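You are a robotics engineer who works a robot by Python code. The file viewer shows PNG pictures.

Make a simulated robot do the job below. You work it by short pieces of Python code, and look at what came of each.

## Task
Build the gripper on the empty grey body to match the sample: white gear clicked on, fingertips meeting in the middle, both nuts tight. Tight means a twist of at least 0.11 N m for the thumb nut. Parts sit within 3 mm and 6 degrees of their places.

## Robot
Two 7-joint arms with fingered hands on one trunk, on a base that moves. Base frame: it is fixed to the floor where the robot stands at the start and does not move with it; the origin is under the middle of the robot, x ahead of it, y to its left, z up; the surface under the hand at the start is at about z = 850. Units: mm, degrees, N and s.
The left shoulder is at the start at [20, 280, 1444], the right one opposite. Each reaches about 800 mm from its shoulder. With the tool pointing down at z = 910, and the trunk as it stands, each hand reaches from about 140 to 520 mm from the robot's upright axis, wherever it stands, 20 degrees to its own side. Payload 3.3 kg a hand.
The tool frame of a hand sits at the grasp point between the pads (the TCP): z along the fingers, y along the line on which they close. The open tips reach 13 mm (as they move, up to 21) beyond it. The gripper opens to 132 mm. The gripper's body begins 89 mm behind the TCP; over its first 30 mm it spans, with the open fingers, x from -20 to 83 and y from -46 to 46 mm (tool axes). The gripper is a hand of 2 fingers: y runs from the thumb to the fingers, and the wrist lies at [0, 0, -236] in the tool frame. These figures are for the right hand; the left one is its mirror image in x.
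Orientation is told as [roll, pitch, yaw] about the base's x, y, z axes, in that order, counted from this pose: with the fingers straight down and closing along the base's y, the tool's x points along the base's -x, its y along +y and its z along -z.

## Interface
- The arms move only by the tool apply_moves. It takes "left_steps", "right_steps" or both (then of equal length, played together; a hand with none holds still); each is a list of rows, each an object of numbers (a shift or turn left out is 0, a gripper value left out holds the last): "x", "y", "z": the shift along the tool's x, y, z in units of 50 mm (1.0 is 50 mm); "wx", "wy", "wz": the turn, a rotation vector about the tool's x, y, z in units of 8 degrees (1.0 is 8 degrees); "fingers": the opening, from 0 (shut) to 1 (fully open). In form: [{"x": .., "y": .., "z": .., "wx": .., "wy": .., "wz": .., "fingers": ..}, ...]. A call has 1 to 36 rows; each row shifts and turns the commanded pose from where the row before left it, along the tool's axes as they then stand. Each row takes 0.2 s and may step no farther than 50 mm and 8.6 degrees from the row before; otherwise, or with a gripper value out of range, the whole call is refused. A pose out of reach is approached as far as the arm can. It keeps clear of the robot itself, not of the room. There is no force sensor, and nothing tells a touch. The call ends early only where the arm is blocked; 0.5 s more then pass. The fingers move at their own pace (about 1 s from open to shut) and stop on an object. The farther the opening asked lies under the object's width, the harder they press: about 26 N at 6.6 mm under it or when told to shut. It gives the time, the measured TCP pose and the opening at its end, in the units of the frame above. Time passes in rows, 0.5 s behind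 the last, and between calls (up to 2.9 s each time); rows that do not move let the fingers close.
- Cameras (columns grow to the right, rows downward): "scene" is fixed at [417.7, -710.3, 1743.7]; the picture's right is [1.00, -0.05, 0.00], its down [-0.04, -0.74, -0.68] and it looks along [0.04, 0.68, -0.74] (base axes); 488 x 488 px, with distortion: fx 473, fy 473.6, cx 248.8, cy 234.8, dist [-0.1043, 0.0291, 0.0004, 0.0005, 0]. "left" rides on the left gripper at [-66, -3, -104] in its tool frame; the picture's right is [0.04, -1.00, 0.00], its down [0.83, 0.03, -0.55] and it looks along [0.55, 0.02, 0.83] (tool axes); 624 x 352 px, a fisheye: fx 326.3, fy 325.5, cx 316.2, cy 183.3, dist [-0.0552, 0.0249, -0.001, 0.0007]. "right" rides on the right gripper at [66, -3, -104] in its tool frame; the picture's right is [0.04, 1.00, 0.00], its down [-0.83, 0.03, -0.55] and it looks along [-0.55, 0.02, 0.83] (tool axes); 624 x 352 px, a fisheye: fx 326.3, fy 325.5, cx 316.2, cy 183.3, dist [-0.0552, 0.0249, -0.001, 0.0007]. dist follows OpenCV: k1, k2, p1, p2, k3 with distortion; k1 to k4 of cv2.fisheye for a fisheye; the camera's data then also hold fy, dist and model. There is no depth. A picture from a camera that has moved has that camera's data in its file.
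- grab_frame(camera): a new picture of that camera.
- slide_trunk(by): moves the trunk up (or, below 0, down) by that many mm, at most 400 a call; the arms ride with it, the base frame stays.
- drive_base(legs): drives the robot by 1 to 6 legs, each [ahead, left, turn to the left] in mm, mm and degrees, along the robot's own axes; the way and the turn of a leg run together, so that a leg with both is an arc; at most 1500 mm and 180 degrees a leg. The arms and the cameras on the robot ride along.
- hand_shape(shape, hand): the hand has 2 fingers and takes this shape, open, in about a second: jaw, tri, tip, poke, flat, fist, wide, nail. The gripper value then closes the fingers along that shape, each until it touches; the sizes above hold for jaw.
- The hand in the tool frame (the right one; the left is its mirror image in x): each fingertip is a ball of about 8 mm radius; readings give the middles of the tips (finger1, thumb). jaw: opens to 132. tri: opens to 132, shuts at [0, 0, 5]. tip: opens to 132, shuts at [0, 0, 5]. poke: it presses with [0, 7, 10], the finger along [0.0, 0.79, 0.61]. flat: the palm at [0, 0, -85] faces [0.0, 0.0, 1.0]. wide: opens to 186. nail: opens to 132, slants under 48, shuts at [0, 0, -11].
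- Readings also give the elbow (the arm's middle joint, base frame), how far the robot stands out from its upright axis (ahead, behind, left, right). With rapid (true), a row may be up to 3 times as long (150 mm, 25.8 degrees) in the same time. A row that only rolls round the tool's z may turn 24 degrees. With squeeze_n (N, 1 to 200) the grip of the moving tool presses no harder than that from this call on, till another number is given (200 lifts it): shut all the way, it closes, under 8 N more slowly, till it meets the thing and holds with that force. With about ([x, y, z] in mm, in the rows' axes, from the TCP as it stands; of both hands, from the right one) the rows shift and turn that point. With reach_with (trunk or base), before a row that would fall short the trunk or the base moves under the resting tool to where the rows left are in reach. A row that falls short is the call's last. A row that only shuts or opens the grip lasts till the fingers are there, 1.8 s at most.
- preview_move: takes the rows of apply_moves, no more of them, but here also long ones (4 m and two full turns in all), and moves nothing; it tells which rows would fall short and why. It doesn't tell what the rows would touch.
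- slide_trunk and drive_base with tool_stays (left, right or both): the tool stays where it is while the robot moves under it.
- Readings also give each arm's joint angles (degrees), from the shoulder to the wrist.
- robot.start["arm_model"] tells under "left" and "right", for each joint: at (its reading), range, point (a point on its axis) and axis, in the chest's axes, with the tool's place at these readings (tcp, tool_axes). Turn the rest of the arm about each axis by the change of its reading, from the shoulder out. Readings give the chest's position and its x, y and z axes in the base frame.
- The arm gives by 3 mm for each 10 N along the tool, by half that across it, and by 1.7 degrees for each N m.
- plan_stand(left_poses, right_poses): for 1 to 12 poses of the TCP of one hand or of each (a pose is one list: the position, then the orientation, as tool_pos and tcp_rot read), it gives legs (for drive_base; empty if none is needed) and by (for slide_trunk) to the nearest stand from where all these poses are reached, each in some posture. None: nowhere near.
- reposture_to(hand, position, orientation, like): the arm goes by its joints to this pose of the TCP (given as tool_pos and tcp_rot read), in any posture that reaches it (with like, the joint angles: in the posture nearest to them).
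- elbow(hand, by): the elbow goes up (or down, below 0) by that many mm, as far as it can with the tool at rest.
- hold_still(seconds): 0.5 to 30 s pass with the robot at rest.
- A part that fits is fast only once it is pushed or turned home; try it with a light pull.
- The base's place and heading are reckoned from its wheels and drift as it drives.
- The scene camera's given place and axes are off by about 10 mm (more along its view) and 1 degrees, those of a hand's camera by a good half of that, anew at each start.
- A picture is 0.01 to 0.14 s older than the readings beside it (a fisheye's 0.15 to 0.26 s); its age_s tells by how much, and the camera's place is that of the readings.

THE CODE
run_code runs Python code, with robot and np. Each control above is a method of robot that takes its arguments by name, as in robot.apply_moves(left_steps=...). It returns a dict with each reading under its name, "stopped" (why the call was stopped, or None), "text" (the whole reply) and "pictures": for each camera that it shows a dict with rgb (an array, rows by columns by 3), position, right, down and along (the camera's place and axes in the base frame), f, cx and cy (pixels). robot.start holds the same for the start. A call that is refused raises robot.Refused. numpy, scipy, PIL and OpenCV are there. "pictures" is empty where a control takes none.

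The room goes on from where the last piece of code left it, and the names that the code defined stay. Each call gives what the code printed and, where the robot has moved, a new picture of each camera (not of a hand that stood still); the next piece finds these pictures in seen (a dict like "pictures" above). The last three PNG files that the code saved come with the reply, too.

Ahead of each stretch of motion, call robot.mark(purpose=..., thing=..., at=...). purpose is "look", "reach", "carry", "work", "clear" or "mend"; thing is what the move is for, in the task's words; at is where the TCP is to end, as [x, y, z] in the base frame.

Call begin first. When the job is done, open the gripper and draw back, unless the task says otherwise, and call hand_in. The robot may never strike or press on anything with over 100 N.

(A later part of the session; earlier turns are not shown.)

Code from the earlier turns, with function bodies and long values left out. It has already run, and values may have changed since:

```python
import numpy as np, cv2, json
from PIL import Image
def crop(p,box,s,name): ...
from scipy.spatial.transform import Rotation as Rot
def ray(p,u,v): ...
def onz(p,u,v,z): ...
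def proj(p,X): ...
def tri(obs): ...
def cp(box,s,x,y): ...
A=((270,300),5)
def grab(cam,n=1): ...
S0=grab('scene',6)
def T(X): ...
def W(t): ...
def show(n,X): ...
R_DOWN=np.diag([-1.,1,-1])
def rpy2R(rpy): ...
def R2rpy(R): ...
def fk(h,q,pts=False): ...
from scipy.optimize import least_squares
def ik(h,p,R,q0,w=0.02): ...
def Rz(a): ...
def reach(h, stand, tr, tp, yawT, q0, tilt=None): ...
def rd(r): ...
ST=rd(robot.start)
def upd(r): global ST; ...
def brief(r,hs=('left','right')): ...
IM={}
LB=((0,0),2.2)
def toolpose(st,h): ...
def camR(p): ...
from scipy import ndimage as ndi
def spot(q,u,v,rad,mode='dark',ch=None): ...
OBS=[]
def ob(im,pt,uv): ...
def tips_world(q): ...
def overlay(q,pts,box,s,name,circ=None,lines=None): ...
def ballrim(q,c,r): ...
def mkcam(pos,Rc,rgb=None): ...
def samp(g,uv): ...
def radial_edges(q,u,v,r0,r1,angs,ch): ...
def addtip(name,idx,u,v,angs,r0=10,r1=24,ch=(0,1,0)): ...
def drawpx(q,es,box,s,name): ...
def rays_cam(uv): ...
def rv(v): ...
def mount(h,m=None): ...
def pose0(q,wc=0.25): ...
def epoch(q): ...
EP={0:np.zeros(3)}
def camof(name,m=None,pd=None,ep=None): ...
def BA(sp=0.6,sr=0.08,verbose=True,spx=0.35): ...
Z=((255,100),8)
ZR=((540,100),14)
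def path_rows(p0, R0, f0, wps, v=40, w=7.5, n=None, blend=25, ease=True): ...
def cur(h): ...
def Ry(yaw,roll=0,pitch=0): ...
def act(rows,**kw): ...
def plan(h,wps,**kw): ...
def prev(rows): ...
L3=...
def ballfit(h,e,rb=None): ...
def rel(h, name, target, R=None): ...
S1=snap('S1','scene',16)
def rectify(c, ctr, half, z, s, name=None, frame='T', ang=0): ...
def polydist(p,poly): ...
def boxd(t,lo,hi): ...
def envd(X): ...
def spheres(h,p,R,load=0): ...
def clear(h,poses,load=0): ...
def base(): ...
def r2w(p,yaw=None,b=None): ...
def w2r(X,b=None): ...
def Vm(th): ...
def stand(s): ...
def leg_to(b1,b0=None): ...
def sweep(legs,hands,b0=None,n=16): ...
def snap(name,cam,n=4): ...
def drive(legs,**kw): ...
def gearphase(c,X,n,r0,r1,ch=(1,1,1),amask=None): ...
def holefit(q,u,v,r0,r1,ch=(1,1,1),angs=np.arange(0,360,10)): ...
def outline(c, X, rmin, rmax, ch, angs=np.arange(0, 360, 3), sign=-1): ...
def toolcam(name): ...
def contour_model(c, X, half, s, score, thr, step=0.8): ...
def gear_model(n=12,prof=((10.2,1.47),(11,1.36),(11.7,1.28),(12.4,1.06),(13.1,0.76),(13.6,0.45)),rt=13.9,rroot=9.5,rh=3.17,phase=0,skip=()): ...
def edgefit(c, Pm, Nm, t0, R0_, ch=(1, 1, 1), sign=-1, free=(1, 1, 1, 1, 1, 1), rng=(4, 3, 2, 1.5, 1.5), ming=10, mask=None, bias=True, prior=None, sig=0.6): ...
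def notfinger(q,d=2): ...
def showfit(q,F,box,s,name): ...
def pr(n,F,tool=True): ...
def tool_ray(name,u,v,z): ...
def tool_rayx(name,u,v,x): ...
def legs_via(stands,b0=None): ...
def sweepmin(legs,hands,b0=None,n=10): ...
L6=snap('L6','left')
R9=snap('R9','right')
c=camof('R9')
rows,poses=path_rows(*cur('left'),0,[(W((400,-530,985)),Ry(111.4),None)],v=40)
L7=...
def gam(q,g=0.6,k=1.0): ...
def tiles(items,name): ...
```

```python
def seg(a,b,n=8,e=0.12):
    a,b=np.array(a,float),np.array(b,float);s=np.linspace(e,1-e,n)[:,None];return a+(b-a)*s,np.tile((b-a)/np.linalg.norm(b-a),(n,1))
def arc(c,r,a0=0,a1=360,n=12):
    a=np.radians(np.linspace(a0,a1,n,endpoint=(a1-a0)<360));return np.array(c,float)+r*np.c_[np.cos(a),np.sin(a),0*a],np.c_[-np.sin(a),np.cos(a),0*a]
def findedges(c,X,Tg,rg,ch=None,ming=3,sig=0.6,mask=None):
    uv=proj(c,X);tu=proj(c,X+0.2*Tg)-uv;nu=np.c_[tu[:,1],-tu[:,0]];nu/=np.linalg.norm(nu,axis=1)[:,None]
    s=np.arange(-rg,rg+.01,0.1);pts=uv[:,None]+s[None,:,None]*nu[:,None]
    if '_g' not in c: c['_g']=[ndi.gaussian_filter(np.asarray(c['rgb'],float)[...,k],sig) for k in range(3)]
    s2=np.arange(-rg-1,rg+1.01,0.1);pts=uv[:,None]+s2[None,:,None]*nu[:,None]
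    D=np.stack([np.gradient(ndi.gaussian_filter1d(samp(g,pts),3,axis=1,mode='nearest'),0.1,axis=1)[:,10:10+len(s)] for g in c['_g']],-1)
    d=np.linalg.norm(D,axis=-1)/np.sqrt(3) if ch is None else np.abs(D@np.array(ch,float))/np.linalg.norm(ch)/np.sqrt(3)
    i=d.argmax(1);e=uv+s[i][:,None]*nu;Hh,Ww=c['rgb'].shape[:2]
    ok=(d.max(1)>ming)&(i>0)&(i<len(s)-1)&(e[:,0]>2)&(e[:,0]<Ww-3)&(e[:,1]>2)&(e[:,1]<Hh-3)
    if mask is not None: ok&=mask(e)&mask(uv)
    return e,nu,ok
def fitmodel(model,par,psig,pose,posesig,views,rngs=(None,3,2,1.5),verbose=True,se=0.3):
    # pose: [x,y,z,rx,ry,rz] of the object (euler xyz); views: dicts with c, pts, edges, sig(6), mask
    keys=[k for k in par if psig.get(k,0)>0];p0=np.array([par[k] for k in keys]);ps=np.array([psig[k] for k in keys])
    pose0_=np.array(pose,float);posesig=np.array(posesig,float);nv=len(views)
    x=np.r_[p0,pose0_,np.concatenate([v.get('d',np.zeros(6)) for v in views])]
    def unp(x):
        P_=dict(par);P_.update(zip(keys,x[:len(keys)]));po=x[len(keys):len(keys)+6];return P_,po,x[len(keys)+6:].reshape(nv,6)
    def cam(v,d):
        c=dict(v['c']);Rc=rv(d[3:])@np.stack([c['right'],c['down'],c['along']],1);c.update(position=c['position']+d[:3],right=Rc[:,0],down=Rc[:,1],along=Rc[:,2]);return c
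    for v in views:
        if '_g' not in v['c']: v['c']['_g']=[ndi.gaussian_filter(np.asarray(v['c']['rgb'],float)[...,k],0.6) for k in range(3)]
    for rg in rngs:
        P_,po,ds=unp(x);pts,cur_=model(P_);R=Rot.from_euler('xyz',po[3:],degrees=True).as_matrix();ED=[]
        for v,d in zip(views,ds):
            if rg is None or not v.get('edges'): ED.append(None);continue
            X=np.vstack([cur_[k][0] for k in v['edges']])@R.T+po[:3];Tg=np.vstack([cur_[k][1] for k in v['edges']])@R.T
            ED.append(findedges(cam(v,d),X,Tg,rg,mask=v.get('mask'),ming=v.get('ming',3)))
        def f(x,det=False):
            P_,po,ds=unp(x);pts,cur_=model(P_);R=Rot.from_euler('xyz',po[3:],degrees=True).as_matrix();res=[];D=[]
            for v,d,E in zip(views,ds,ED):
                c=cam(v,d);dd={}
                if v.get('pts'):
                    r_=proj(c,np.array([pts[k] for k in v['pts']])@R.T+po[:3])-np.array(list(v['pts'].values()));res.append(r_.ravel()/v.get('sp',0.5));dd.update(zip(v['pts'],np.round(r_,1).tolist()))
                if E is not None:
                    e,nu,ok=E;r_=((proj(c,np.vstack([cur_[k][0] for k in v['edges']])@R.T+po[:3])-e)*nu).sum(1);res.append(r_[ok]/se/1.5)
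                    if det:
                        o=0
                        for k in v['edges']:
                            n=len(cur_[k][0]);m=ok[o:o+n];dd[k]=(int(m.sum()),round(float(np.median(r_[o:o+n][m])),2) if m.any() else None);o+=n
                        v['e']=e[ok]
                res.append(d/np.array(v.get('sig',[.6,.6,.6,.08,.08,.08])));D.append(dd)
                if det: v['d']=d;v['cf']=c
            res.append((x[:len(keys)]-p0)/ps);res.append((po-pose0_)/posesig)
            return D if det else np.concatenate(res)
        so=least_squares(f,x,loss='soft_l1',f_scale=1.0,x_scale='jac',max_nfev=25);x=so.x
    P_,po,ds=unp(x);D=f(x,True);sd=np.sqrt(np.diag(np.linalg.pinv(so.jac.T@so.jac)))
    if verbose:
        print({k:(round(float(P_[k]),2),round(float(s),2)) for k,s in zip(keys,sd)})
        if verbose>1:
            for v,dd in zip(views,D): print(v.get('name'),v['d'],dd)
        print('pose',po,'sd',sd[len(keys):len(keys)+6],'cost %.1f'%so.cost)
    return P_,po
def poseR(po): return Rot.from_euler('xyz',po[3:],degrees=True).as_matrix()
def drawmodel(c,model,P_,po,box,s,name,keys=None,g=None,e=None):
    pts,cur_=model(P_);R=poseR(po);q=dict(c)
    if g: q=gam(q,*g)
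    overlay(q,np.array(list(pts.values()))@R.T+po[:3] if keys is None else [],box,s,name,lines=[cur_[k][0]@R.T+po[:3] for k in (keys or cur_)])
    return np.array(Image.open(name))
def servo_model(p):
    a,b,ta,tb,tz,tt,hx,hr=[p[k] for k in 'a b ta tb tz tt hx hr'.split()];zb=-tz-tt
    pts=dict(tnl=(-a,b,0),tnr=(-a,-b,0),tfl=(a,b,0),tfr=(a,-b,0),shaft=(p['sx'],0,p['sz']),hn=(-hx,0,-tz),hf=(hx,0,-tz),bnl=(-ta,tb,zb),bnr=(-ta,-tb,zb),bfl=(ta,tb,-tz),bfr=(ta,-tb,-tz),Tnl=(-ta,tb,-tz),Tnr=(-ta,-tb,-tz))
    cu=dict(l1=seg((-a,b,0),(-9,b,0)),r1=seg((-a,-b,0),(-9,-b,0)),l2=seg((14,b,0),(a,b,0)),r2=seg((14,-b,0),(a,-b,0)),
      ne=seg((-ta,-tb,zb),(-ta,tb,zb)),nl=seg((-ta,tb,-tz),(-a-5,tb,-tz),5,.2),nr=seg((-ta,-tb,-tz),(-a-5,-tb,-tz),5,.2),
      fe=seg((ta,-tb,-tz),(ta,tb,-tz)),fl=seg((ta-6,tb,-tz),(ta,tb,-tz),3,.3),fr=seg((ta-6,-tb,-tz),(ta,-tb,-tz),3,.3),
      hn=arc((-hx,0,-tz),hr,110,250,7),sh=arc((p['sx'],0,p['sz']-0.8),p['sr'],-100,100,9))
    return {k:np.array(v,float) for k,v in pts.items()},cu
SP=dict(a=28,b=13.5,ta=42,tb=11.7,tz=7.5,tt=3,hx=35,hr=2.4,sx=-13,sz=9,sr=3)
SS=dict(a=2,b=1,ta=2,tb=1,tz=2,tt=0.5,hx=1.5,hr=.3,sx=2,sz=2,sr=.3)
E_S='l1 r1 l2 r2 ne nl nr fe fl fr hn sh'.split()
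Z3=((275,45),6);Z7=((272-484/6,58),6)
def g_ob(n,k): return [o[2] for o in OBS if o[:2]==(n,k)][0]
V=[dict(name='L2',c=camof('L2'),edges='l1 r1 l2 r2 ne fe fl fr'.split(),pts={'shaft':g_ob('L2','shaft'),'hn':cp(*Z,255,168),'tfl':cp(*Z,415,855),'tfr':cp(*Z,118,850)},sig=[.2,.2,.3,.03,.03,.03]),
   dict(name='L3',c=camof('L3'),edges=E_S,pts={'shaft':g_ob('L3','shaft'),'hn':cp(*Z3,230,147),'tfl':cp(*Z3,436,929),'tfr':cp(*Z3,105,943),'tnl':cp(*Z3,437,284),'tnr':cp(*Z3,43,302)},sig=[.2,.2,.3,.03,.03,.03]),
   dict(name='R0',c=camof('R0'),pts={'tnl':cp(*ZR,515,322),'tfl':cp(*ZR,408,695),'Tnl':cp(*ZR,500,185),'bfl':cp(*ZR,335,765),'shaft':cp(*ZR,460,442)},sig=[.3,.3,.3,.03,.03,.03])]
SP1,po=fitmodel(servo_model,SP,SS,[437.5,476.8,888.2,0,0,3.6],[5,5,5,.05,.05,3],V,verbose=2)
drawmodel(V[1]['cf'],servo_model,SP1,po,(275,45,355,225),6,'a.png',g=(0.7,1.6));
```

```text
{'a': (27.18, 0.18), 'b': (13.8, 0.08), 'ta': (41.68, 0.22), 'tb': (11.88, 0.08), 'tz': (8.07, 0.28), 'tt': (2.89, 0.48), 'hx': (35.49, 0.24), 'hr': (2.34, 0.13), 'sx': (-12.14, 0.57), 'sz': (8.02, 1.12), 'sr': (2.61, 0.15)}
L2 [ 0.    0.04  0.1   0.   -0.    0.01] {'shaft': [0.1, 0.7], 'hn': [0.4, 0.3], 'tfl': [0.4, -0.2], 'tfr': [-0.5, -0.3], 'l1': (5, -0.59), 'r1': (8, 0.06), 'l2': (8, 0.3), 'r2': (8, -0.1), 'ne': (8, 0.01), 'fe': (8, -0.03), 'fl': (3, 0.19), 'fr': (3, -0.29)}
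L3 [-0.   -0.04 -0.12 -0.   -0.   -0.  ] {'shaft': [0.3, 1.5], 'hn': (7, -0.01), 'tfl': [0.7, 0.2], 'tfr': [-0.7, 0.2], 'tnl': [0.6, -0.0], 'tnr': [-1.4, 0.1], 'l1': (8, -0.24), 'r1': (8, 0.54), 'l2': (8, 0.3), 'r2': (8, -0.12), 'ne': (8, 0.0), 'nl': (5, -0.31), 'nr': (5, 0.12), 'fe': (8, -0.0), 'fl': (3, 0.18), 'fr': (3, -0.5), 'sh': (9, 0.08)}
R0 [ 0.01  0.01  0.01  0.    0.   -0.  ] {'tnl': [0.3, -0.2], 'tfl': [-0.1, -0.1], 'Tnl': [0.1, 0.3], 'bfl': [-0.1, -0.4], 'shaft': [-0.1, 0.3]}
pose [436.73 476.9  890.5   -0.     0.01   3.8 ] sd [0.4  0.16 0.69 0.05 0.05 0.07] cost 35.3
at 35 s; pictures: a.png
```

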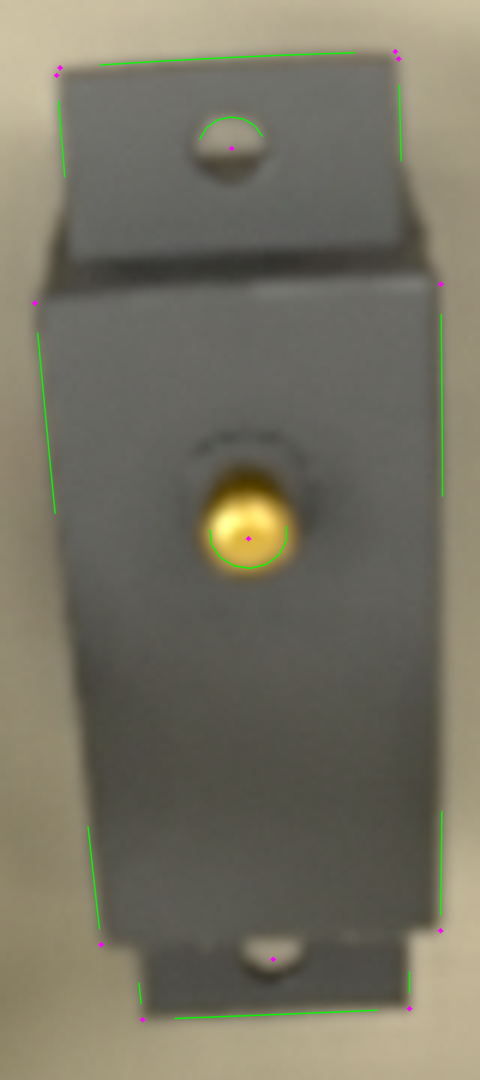

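```python
def uptool(name):
    # camera in a tool frame flipped so that z is up: x'=-x_tool (away from left camera at yaw), y'=y_tool
    q=IM[name];t,Rc=mount(q['cam']);return mkcam(R_DOWN@t,R_DOWN@Rc,q['rgb'])
def servo_in_hand(name,po0,sig=(3,3,3,3,3,3),vb=2):
    v=dict(name=name,c=uptool(name),edges=E_S,sig=[1e-3]*6)
    return fitmodel(servo_model,SP1,{},po0,sig,[v],rngs=(5,3,2,1.5),verbose=vb)[1],v
c4=camof('L4');pt,Rt=c4['tool'];Ru=Rt@R_DOWN
po_s=np.r_[Ru.T@(po[:3]-pt),Rot.from_matrix(Ru.T@poseR(po)).as_euler('xyz',degrees=True)];print('predicted',po_s)
for n in('L4','L5','L6','L7'): globals()['ps_'+n],v=servo_in_hand(n,po_s,vb=1)
servo_in_hand('L4',po_s,(3,3,3,.05,.05,3),1);ps7,v=servo_in_hand('L7',po_s,(3,3,3,.05,.05,3),2)
def body_model(p):
    xf,xb,w,H,px,py,sy,hs,rs,bx,by,rb,hb,rp,hp,r0,r1,rw,rh=[p[k] for k in 'xf xb w H px py sy hs rs bx by rb hb rp hp r0 r1 rw rh'.split()]
    pts=dict(cfl=(xf,w,0),cfr=(xf,-w,0),cbl=(xb,w,0),cbr=(xb,-w,0),dfl=(xf,w,-H),dfr=(xf,-w,-H),dbl=(xb,w,-H),dbr=(xb,-w,-H),
      pfl=(-px,py,0),pfr=(-px,-py,0),pbl=(px,py,0),pbr=(px,-py,0),s1=(0,sy,hs),s2=(0,-sy,hs),s1b=(0,sy,0),s2b=(0,-sy,0),
      p1=(bx,by,hp),p2=(bx,-by,hp),b1=(bx,by,hb),b2=(bx,-by,hb),rfl=(r0,rw,rh),rfr=(r0,-rw,rh),rbl=(r1,rw,rh),rbr=(r1,-rw,rh))
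    P_={k:np.array(v,float) for k,v in pts.items()}
    S_=lambda a,b,n=10:seg(P_[a],P_[b],n,0.08)
    cu=dict(front=S_('cfl','cfr'),back=S_('cbl','cbr'),left=S_('cfl','cbl'),right=S_('cfr','cbr'),
      pf=S_('pfl','pfr'),pb=S_('pbl','pbr'),pl=S_('pfl','pbl',6),pr=S_('pfr','pbr',6),rf=S_('rfl','rfr'),rb=S_('rbl','rbr'),rl=seg(P_['rfl'],P_['rbl'],3,.3),rr=seg(P_['rfr'],P_['rbr'],3,.3),
      b1=arc(P_['b1'],rb),b2=arc(P_['b2'],rb),dl=S_('dfl','dbl'),df=S_('dfl','dfr'),dr=S_('dfr','dbr'),db=S_('dbl','dbr'),
      vfl=S_('cfl','dfl',4),vfr=S_('cfr','dfr',4),vbl=S_('cbl','dbl',4),vbr=S_('cbr','dbr',4))
    return P_,cu
BP=dict(xf=-73,xb=26,w=49,H=29,px=14.5,py=28.5,sy=35.3,hs=35,rs=2,bx=-28,by=16.4,rb=6,hb=12,rp=2.3,hp=21,r0=-66,r1=-58,rw=35,rh=12)
BS={k:3 for k in BP};BS.update(sy=0.3,rs=0,rp=0,H=1)
Z7b=((280,0),6);Z6=((350,130),5);Z9=((500-754/8,235),8);ZS=((292,342),12)
def pp(Zz,**k): return {a:cp(*Zz,*b) for a,b in k.items()}
def boxmask(*boxes): 
    def m(e):
        ok=np.ones(len(e),bool)
        for b in boxes: ok&=~((e[:,0]>b[0])&(e[:,0]<b[2])&(e[:,1]>b[1])&(e[:,1]<b[3]))
        return ok
    return m
def polymask(*polys):
    M=np.zeros((488,624),np.uint8)
    for p_ in polys: cv2.fillPoly(M,[np.array(p_,np.int32)],1)
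    return lambda e:samp(M.astype(float),e)<0.5
LFING=[[(134,352),(134,225),(198,172),(275,146),(360,140),(380,143),(428,165),(515,210),(520,352),(425,352),(440,270),(372,230),(356,205),(280,205),(245,225),(212,280),(220,352)]]
SERVOM=[[(277,61),(352,59),(360,105),(358,245),(284,248),(272,110)]]
VB=[dict(name='L7',c=camof('L7'),mask=polymask(*LFING,*SERVOM,[(390,120),(415,120),(415,152),(390,152)]),edges='front back right pf pb pl pr rf rb rl b1 b2'.split(),pts=pp(Z7b,pfl=(600,188),pbl=(862,203),pbr=(831,688),pfr=(590,686),cbr=(903,850),s1=(830,160),s2=(772,873),s2b=(702,742),p1=(497,335),b1=(484,316),p2=(494,655),b2=(483,617),rfl=(57,157),rbl=(137,150))),
 dict(name='L6',c=camof('L6'),mask=polymask(*LFING,*SERVOM),edges='left dl vbl right vfr rf rb'.split(),pts=pp(Z6,cbl=(680,290),dbl=(603,182),cfr=(75,667),rfr=(122,665),rbr=(157,665),p2=(355,635))),
 dict(name='R9',c=camof('R9'),mask=boxmask((0,0,523,352)),edges='front df vfl left'.split(),pts=pp(Z9,cfl=(1218,245),dfl=(1110,73),s1=(1070,712),rfl=(1170,352),b1=(982,540)),sig=[1,1,1,.15,.15,.15]),
 dict(name='S1',c=dict(S1),edges='front back left right df dr pf pb pl pr'.split(),pts=pp(ZS,cfl=(75,322),cbl=(578,88),cbr=(900,585),cfr=(375,843),dfr=(350,925),pfl=(443,280),pbl=(585,210),pfr=(630,568),s1=(516,120),s2=(755,483),s2b=(714,575),p1=(423,312),p2=(527,483),b1=(414,348),b2=(516,511),rfl=(148,350),rbl=(188,330),rfr=(360,712),rbr=(398,690)),sig=[20,20,20,1.5,1.5,1.5],sp=0.3)]
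BP1,pb=fitmodel(body_model,BP,BS,[*W((455,-513,880)),0,0,21.4],[20,20,5,.05,.05,3],VB,verbose=2)
drawmodel(VB[0]['cf'],body_model,BP1,pb,(280,0,500,190),6,'a.png');
```

```text
predicted [   0.63   -0.33    1.2     0.16    0.04 -179.91]
{}
pose [   0.77   -0.32    1.9     0.48    0.4  -179.89] sd [0.08 0.05 0.18 0.43 0.18 0.07] cost 24.2
{}
pose [   0.55   -0.01    1.38    0.12   -0.45 -180.16] sd [0.1  0.04 0.19 0.43 0.17 0.07] cost 25.7
{}
pose [   0.55   -0.46    1.41   -0.15   -0.59 -179.94] sd [0.09 0.04 0.17 0.36 0.16 0.06] cost 19.0
{}
pose [   0.54   -0.47    1.58   -0.54   -0.38 -180.03] sd [0.08 0.03 0.16 0.34 0.16 0.06] cost 14.7
{}
pose [   0.73   -0.35    1.68    0.16    0.07 -179.9 ] sd [0.08 0.04 0.15 0.05 0.06 0.07] cost 23.8
{}
L7 [ 0.  0. -0. -0. -0. -0.] {'l1': (8, 0.2), 'r1': (8, -0.2), 'l2': (8, 0.15), 'r2': (8, -0.0), 'ne': (8, 0.05), 'nl': (5, 0.11), 'nr': (5, 0.31), 'fe': (8, 0.35), 'fl': (3, 0.2), 'fr': (3, -0.3), 'hn': (6, 0.2), 'sh': (9, -0.4)}
pose [   0.57   -0.44    1.73    0.15   -0.01 -180.  ] sd [0.08 0.03 0.16 0.05 0.08 0.06] cost 20.0
{'xf': (-73.05, 0.42), 'xb': (25.68, 0.19), 'w': (49.92, 0.29), 'H': (39.31, 0.41), 'px': (14.4, 0.11), 'py': (28.44, 0.19), 'sy': (35.58, 0.26), 'hs': (32.64, 0.49), 'bx': (-28.04, 0.2), 'by': (16.28, 0.14), 'rb': (6.05, 0.09), 'hb': (11.07, 0.45), 'hp': (21.72, 0.51), 'r0': (-68.52, 0.41), 'r1': (-61.22, 0.37), 'rw': (34.02, 0.26), 'rh': (12.49, 0.4)}
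L7 [-1.88  0.48  0.54 -0.01  0.01  0.03] {'pfl': [-0.2, -0.1], 'pbl': [0.2, -0.2], 'pbr': [0.0, -0.0], 'pfr': [-0.4, 0.2], 'cbr': [-0.3, 0.7], 's1': [-0.3, 0.2], 's2': [1.3, -0.1], 's2b': [0.9, 0.4], 'p1': [0.2, -0.1], 'b1': (12, 0.06), 'p2': [0.1, -0.2], 'b2': (6, -0.0), 'rfl': [0.0, -0.2], 'rbl': [-0.5, 0.2], 'front': (3, 0.05), 'back': (7, -0.03), 'right': (2, -0.29), 'pf': (10, -0.01), 'pb': (10, 0.0), 'pl': (5, -0.0), 'pr': (6, 0.25), 'rf': (3, 0.02), 'rb': (3, 0.01), 'rl': (3, 0.21)}
L6 [ 0.57 -0.2  -0.54  0.01  0.   -0.01] {'cbl': [0.4, 0.1], 'dbl': [-0.1, -0.3], 'cfr': [-0.1, 0.7], 'rfr': [-0.2, -0.4], 'rbr': [0.2, -0.2], 'p2': [0.3, 0.1], 'left': (1, 0.26), 'dl': (3, -0.71), 'vbl': (4, 0.19), 'right': (6, 0.45), 'vfr': (4, 0.17), 'rf': (5, 0.11), 'rb': (4, 0.12)}
R9 [ 0.52 -0.54 -0.21 -0.17  0.02 -0.17] {'cfl': [0.4, 0.3], 'dfl': [-0.2, -0.2], 's1': [-0.3, 0.2], 'rfl': [0.0, -0.0], 'b1': [0.4, -0.1], 'front': (6, 0.14), 'df': (3, 0.0), 'vfl': (4, -0.18), 'left': (8, -0.15)}
S1 [-9.1  -8.08 16.9  -0.3   0.75 -0.79] {'cfl': [-0.3, -0.6], 'cbl': [-0.1, -0.3], 'cbr': [0.2, -0.4], 'cfr': [0.0, -0.2], 'dfr': [-0.1, 0.6], 'pfl': [-0.2, 0.1], 'pbl': [0.2, 0.3], 'pfr': [-0.7, 0.2], 's1': [0.1, -0.1], 's2': [-0.2, 0.0], 's2b': [0.5, -0.3], 'p1': [-0.0, 0.2], 'p2': [0.0, 0.0], 'b1': [0.1, -0.3], 'b2': [0.2, 0.1], 'rfl': [-0.1, -0.1], 'rbl': [-0.2, 0.1], 'rfr': [-0.2, -0.3], 'rbr': [-0.0, -0.0], 'front': (10, 0.01), 'back': (10, -0.01), 'left': (9, 0.07), 'right': (10, -0.08), 'df': (10, 0.11), 'dr': (10, 0.05), 'pf': (10, 0.0), 'pb': (10, -0.1), 'pl': (6, -0.12), 'pr': (6, -0.09)}
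pose [ 609.54 -313.01  888.02    0.01   -0.01   21.02] sd [1.4  0.69 1.25 0.05 0.05 0.13] cost 73.7
at 35 s; pictures: a.png
```

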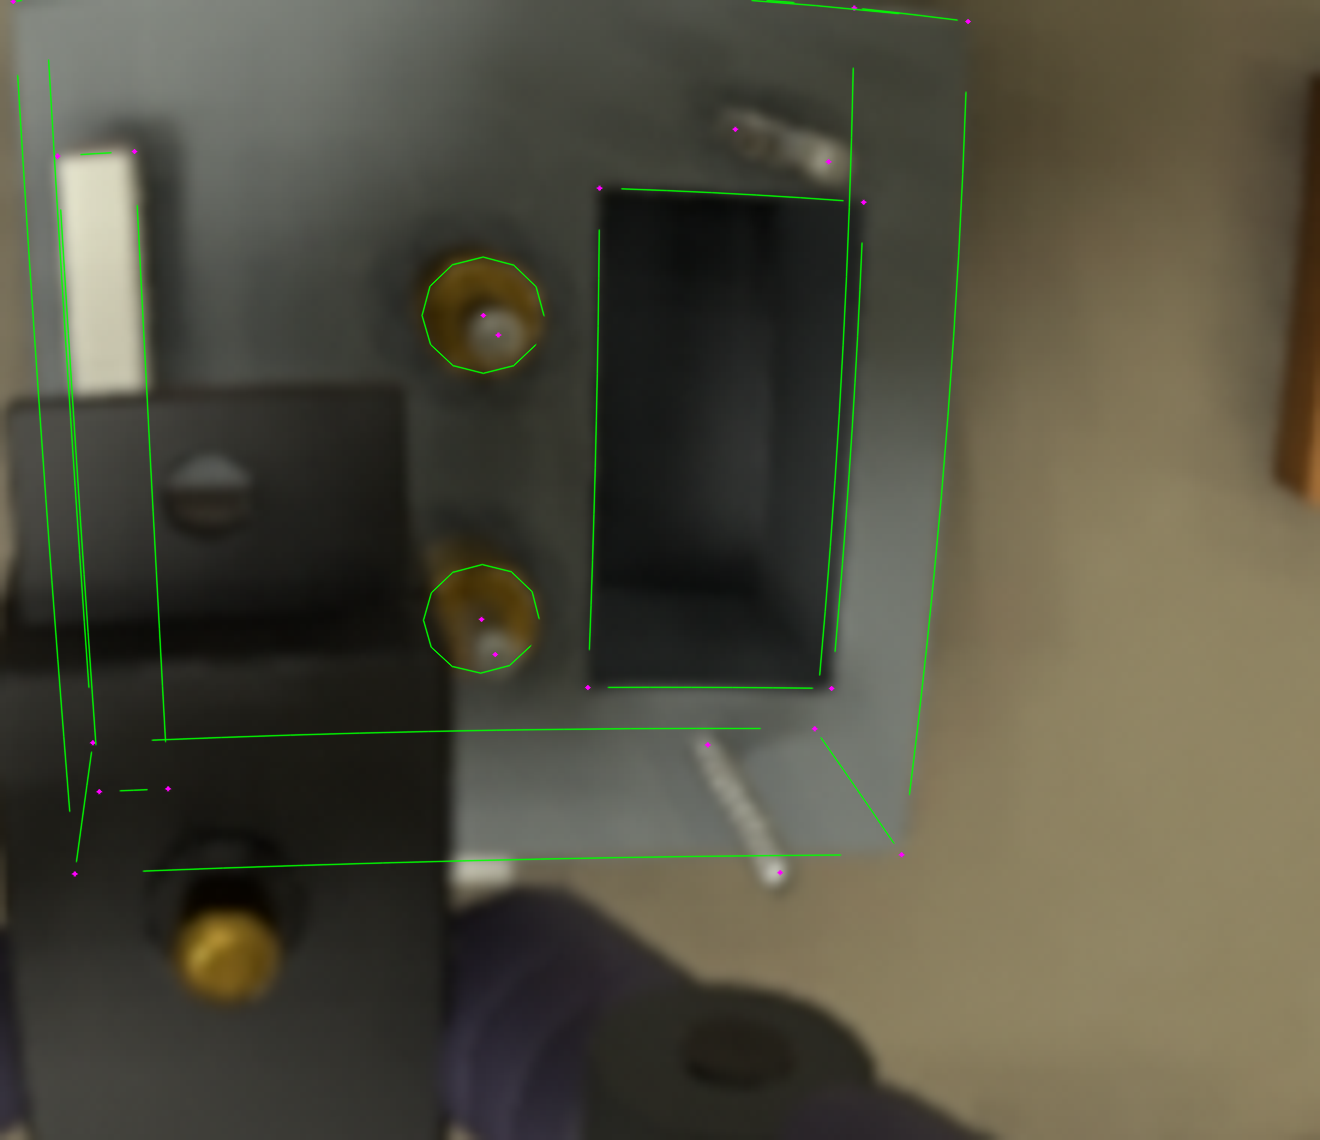

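```python
def H4(t,R): M=np.eye(4);M[:3,:3]=R;M[:3,3]=t;return M
def Hp(po): return H4(po[:3],poseR(po))
def poH(M): return np.r_[M[:3,3],Rot.from_matrix(M[:3,:3]).as_euler('xyz',degrees=True)]
def Hcam(c): return H4(c['position'],np.stack([c['right'],c['down'],c['along']],1))
def body_in_tool(name,v,pb):
    # pose of the body in the flipped tool frame of picture `name`, from the fitted view v
    return Hcam(uptool(name))@np.linalg.inv(Hcam(v['cf']))@Hp(pb)
def goal(h,BinT,PinT,PinB,st=None):
    # tool pose (in the frame of the readings) that puts the held part at PinB
    p,R=toolpose(st or ST,h);Tw=H4(p,R@R_DOWN);G=Tw@BinT@PinB@np.linalg.inv(PinT)
    return G[:3,3],G[:3,:3]@R_DOWN
SinT=np.array([0.55,-0.46,1.5,-0.5,-0.75,-180.0])
BinT=body_in_tool('L7',VB[0],pb);print(poH(BinT))
def servoB(h): return H4([0,0,h],Rz(-90))
p1,R1=goal('left',BinT,Hp(SinT),servoB(74));p2,R2_=goal('left',BinT,Hp(SinT),servoB(55.5));print(p2,R2rpy(R2_))
rows,poses=path_rows(*cur('left'),0,[(p1,R1,None),(p2,R2_,None)],v=18,blend=10)
print(len(rows),[np.round(np.r_[(poseR(pb).T@(p-pb[:3]))],0).tolist() for p,_ in poses])
if prev({'left':rows}):
    r=act({'left':rows})
    L8=snap('L8','left',6);crop(gam(L8,0.8,1.2),(130,0,490,260),3.8,'a.png')
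```

```text
[ 15.85 -55.22 -94.98  -0.28  -0.13 -90.4 ]
[ 610.85 -314.77  941.29] [ -0.52  -0.77 111.01]
6 [[-48.0, -16.0, 92.0], [-34.0, -12.0, 86.0], [-18.0, -8.0, 80.0], [-4.0, -3.0, 72.0], [1.0, -2.0, 60.0], [1.0, -2.0, 53.0]]
every row is in reach
left fingertips at the last pose, as now bent (base frame): [[593.0, -319.0, 938.0], [629.0, -306.0, 940.0]]
t 37.0 stopped None base [169.3, -405.9, -4.0] chest [175.6, -404.5, 1262.5]
left [610.8, -313.3, 944.1] [-0.7, -0.3, 110.8] w 22.5 tips [[0.4, 19.1, 5.1], [0.0, -18.4, 4.0]] q [107.2, 2.6, -123.9, 80.5, -60.1, 20.7, 13.5] el [494.6, -158.0, 1331.9]
at 37 s; pictures: scene, left, a.png
```

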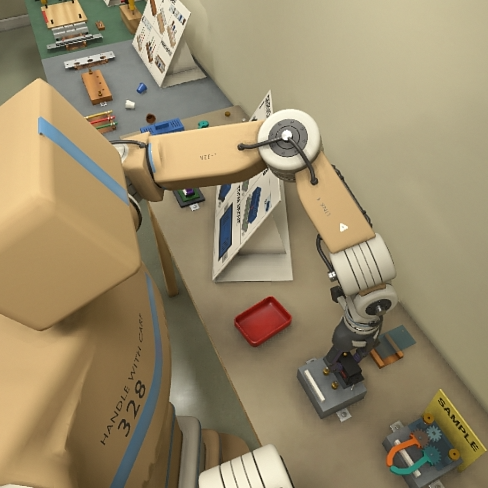

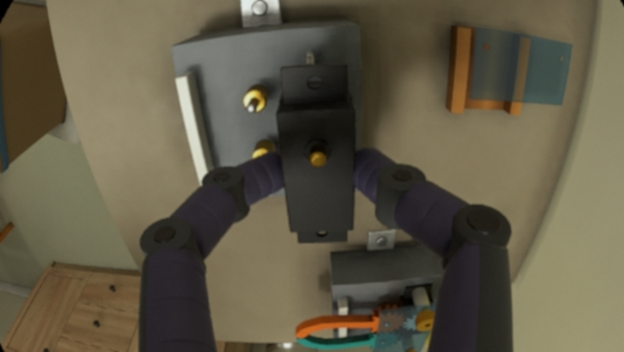

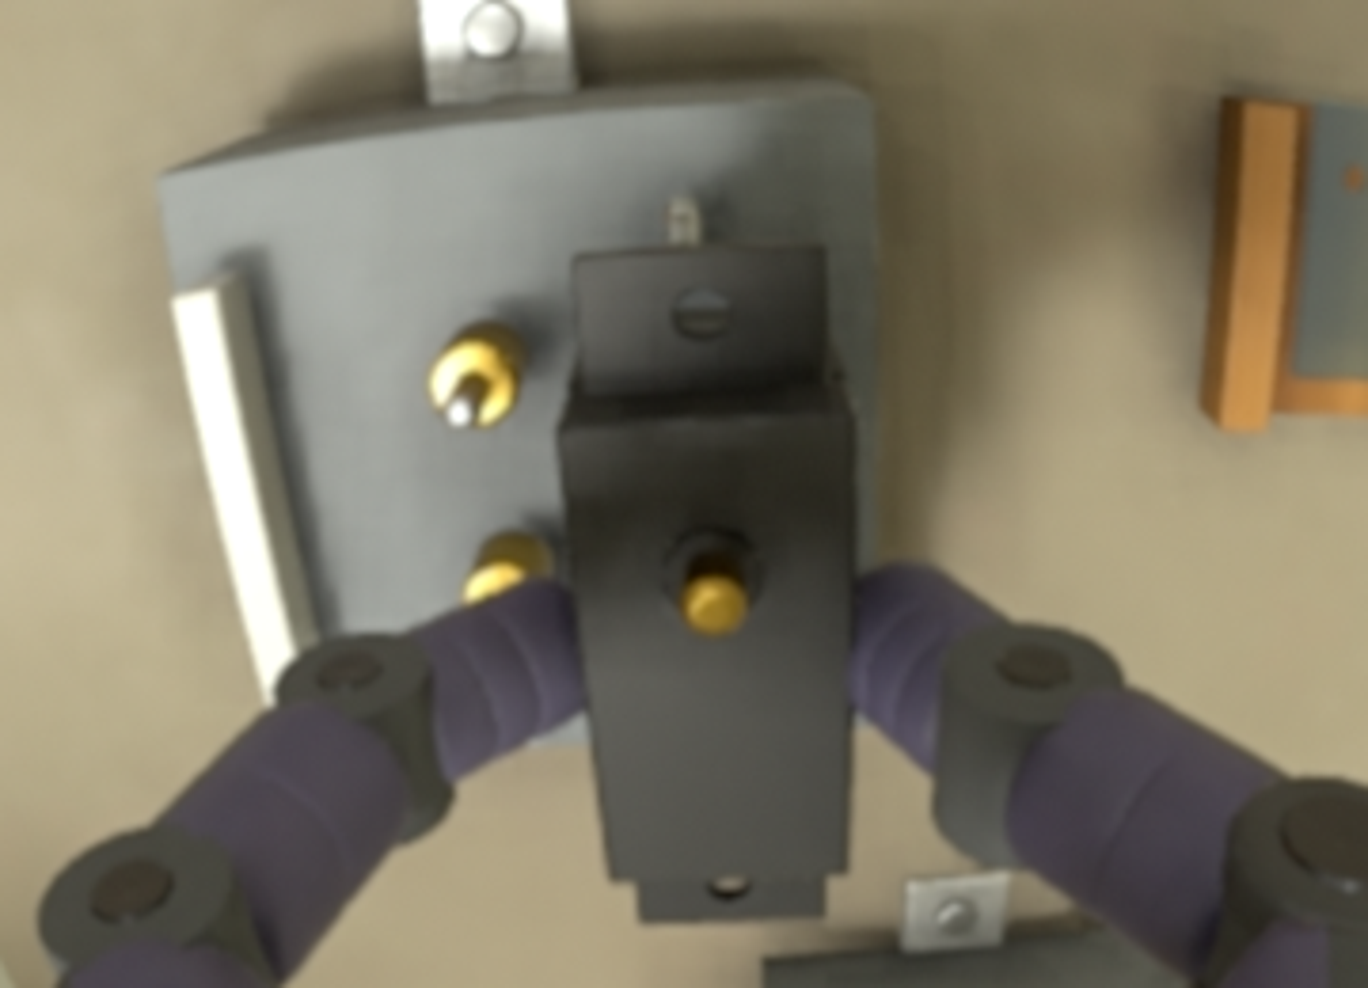

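```python
Z8=((130,0),3.8)
V8=dict(name='L8',c=camof('L8'),mask=polymask(*LFING,*SERVOM),edges='front back left right rf rl b1 b2'.split(),pts=pp(Z8,cfl=(160,180),cbl=(873,98),p1=(459,412),rfl=(174,298),rbl=(217,288)))
VB.append(V8)
BP1,pb=fitmodel(body_model,BP,BS,pb,[20,20,5,.05,.05,3],VB,verbose=2)
drawmodel(V8['cf'],body_model,BP1,pb,(160,0,380,210),5.5,'a.png',g=(0.8,1.2));
BinT=body_in_tool('L8',V8,pb)
s8,v=servo_in_hand('L8',SinT,vb=1)
print('servo in body',poH(np.linalg.inv(BinT)@Hp(SinT)))
print('stud1 base px',proj(V8['cf'],pb[:3]+poseR(pb)@[0,BP1['sy'],3]))
g=L8['rgb'].mean(2);print(np.round(g[56:62,303:318].mean(0)))
```

```text
{'xf': (-73.03, 0.32), 'xb': (25.6, 0.16), 'w': (49.92, 0.22), 'H': (39.25, 0.4), 'px': (14.36, 0.09), 'py': (28.38, 0.15), 'sy': (35.51, 0.22), 'hs': (32.61, 0.48), 'bx': (-27.94, 0.17), 'by': (16.24, 0.1), 'rb': (5.92, 0.08), 'hb': (11.04, 0.34), 'hp': (21.58, 0.43), 'r0': (-68.17, 0.31), 'r1': (-61.01, 0.28), 'rw': (34.02, 0.2), 'rh': (11.49, 0.34)}
L7 [-1.93  1.    0.14 -0.01  0.03  0.05] {'pfl': [-0.2, -0.1], 'pbl': [0.1, -0.3], 'pbr': [0.1, -0.1], 'pfr': [-0.4, 0.2], 'cbr': [-0.2, 0.8], 's1': [-0.4, 0.1], 's2': [1.4, -0.1], 's2b': [1.0, 0.4], 'p1': [0.1, -0.1], 'b1': (12, 0.18), 'p2': [0.2, -0.2], 'b2': (6, 0.14), 'rfl': [0.3, -0.4], 'rbl': [-0.5, 0.0], 'front': (3, -0.35), 'back': (7, -0.04), 'right': (2, -0.37), 'pf': (10, 0.01), 'pb': (10, 0.0), 'pl': (5, 0.07), 'pr': (6, 0.26), 'rf': (3, 0.37), 'rb': (3, 0.09), 'rl': (3, 0.42)}
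L6 [ 0.47  0.12 -0.78  0.03  0.01  0.  ] {'cbl': [0.4, 0.1], 'dbl': [-0.1, -0.3], 'cfr': [-0.0, 0.9], 'rfr': [-0.0, -0.9], 'rbr': [0.2, -0.8], 'p2': [0.5, 0.1], 'left': (1, 0.28), 'dl': (3, -0.6), 'vbl': (4, 0.18), 'right': (6, 0.25), 'vfr': (4, 0.13), 'rf': (5, 0.11), 'rb': (4, -0.07)}
R9 [ 0.48 -0.4  -0.22 -0.14  0.02 -0.12] {'cfl': [0.5, 0.2], 'dfl': [-0.1, -0.2], 's1': [-0.2, 0.2], 'rfl': [-0.4, -0.5], 'b1': [0.4, -0.1], 'front': (6, 0.21), 'df': (3, 0.09), 'vfl': (4, -0.2), 'left': (9, -0.15)}
S1 [-7.2  -9.79 15.56 -0.18  0.78 -0.57] {'cfl': [-0.4, -0.7], 'cbl': [-0.1, -0.3], 'cbr': [0.2, -0.4], 'cfr': [-0.0, -0.3], 'dfr': [-0.1, 0.6], 'pfl': [-0.2, 0.1], 'pbl': [0.2, 0.3], 'pfr': [-0.7, 0.1], 's1': [0.1, -0.1], 's2': [-0.2, -0.0], 's2b': [0.5, -0.4], 'p1': [-0.0, 0.2], 'p2': [0.0, -0.0], 'b1': [0.1, -0.3], 'b2': [0.2, 0.0], 'rfl': [-0.0, 0.0], 'rbl': [-0.1, 0.3], 'rfr': [-0.2, -0.2], 'rbr': [-0.0, 0.1], 'front': (10, 0.0), 'back': (10, -0.02), 'left': (9, 0.06), 'right': (10, -0.08), 'df': (10, 0.07), 'dr': (10, 0.04), 'pf': (10, 0.05), 'pb': (10, -0.1), 'pl': (6, -0.14), 'pr': (6, -0.04)}
L8 [ 0.05 -0.84  0.55 -0.01 -0.   -0.02] {'cfl': [-2.1, -0.9], 'cbl': [0.2, 0.4], 'p1': [1.2, 0.2], 'rfl': [-0.9, -0.2], 'rbl': [0.3, 0.3], 'front': (8, 0.45), 'back': (1, 0.07), 'left': (9, -0.03), 'right': (0, None), 'rf': (9, -0.13), 'rl': (3, -0.03), 'b1': (8, -0.48), 'b2': (2, -0.08)}
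pose [ 609.26 -312.36  888.1     0.03   -0.02   21.14] sd [0.62 0.69 0.89 0.05 0.05 0.11] cost 100.3
{}
pose [   0.48   -0.46    1.49   -0.2    -0.42 -180.03] sd [0.11 0.03 0.19 0.36 0.16 0.07] cost 18.9
servo in body [  1.5   -1.02  57.82   0.19  -0.47 -90.38]
stud1 base px [[309.22  55.89]]
[67. 65. 67. 78. 86. 83. 78. 76. 80. 81. 69. 51. 39. 34. 33.]
at 37 s; pictures: a.png
```

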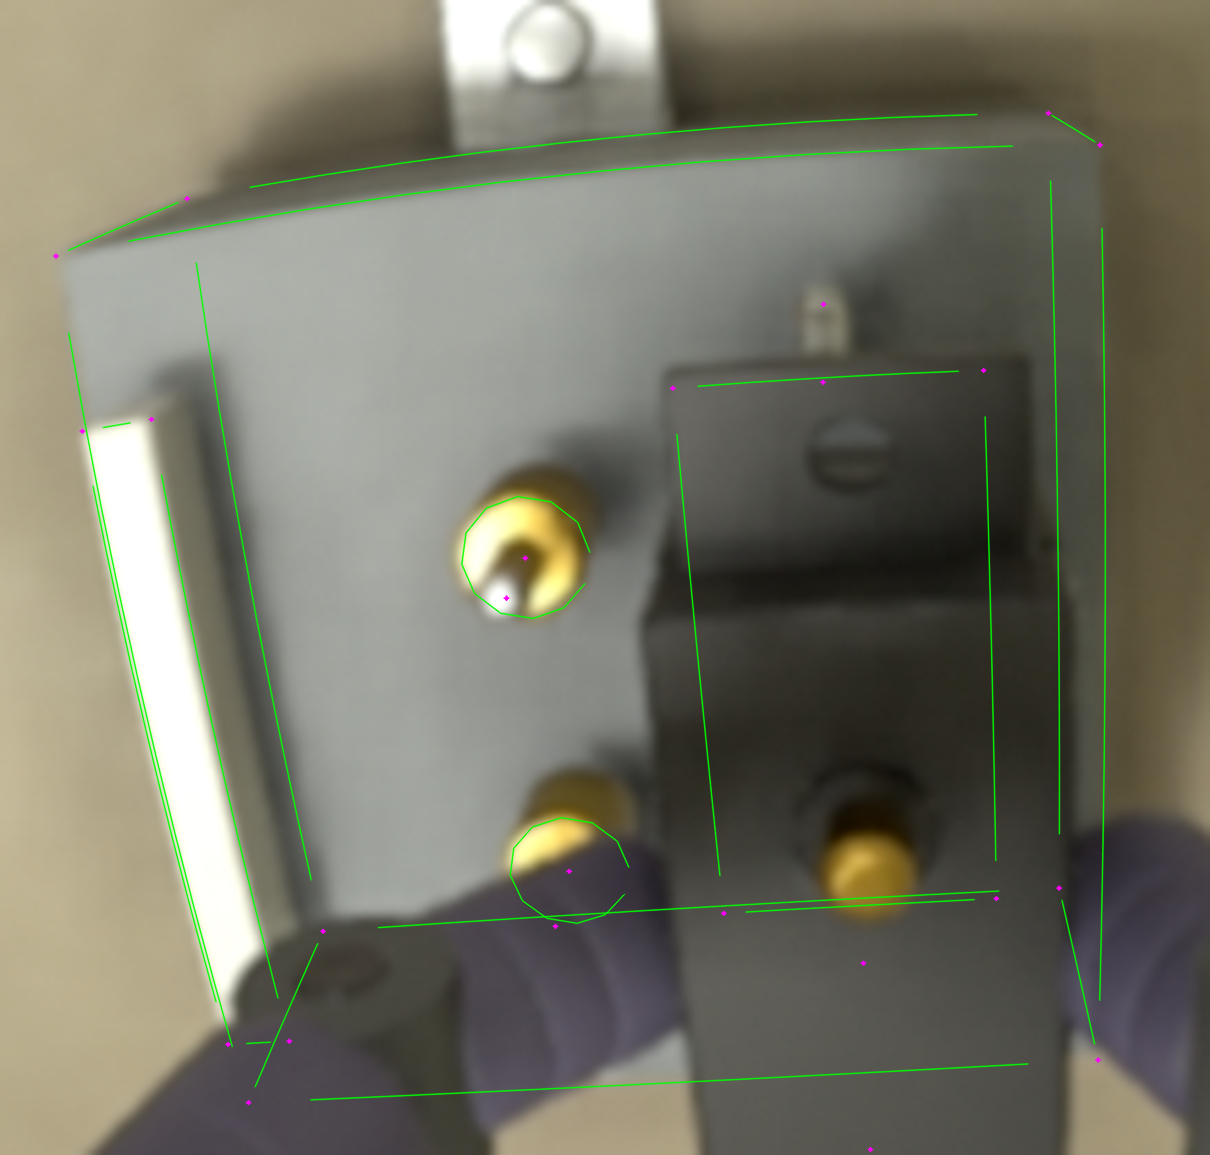

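```python
SinT=np.array([0.53,-0.46,1.5,-0.45,-0.75,-180.0])
p2,R2_=goal('left',BinT,Hp(SinT),servoB(46.5))
rows=plan('left',[(p2,R2_,None)],n=3);print(p2,R2rpy(R2_))
r=act({'left':rows})
L9=snap('L9','left',6)
def track_body(name,mask,edges,pb0,pts=None,sig=(2,2,2,.1,.1,.15),vb=2,rngs=(5,3,2,1.5),model=None,P_=None):
    v=dict(name=name,c=camof(name),mask=mask,edges=edges.split(),pts=pts,sig=list(sig))
    _,po=fitmodel(model or body_model,P_ or BP1,{},pb0,[1e-3]*6,[v],rngs=rngs,verbose=vb)
    return body_in_tool(name,v,po),v
BinT,V9=track_body('L9',polymask(*LFING,*SERVOM),'front back left rf rl b1 b2 dl',pb)
print('servo in body',poH(np.linalg.inv(BinT)@Hp(SinT)))
drawmodel(V9['cf'],body_model,BP1,pb,(150,0,380,210),5.5,'a.png',g=(0.8,1.2));crop(gam(L9,0.7,1.5),(285,45,345,105),14,'b.png');
```

```text
[ 609.02 -312.86  932.78] [ -0.46  -0.77 111.18]
t 37.8 stopped None base [169.3, -405.9, -4.0] chest [175.6, -404.6, 1262.5]
left [608.2, -311.8, 932.6] [-0.3, -1.1, 111.4] w 22.5 tips [[0.4, 19.1, 5.1], [0.0, -18.4, 4.0]] q [105.7, 1.8, -124.5, 79.2, -60.1, 20.6, 13.5] el [492.1, -163.3, 1322.6]
{}
L9 [ 1.59 -8.62  4.47  3.36  0.04  0.02] {'front': (7, 0.43), 'back': (1, -2.96), 'left': (1, -2.51), 'rf': (7, -0.46), 'rl': (3, -0.92), 'b1': (8, -0.06), 'b2': (0, None), 'dl': (9, 0.44)}
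pose [ 609.26 -312.36  888.1     0.03   -0.02   21.14] sd [0. 0. 0. 0. 0. 0.] cost 68.7
servo in body [  0.58  -1.21  47.21   1.06   3.52 -89.72]
at 38 s; pictures: scene, left, a.png, b.png
```

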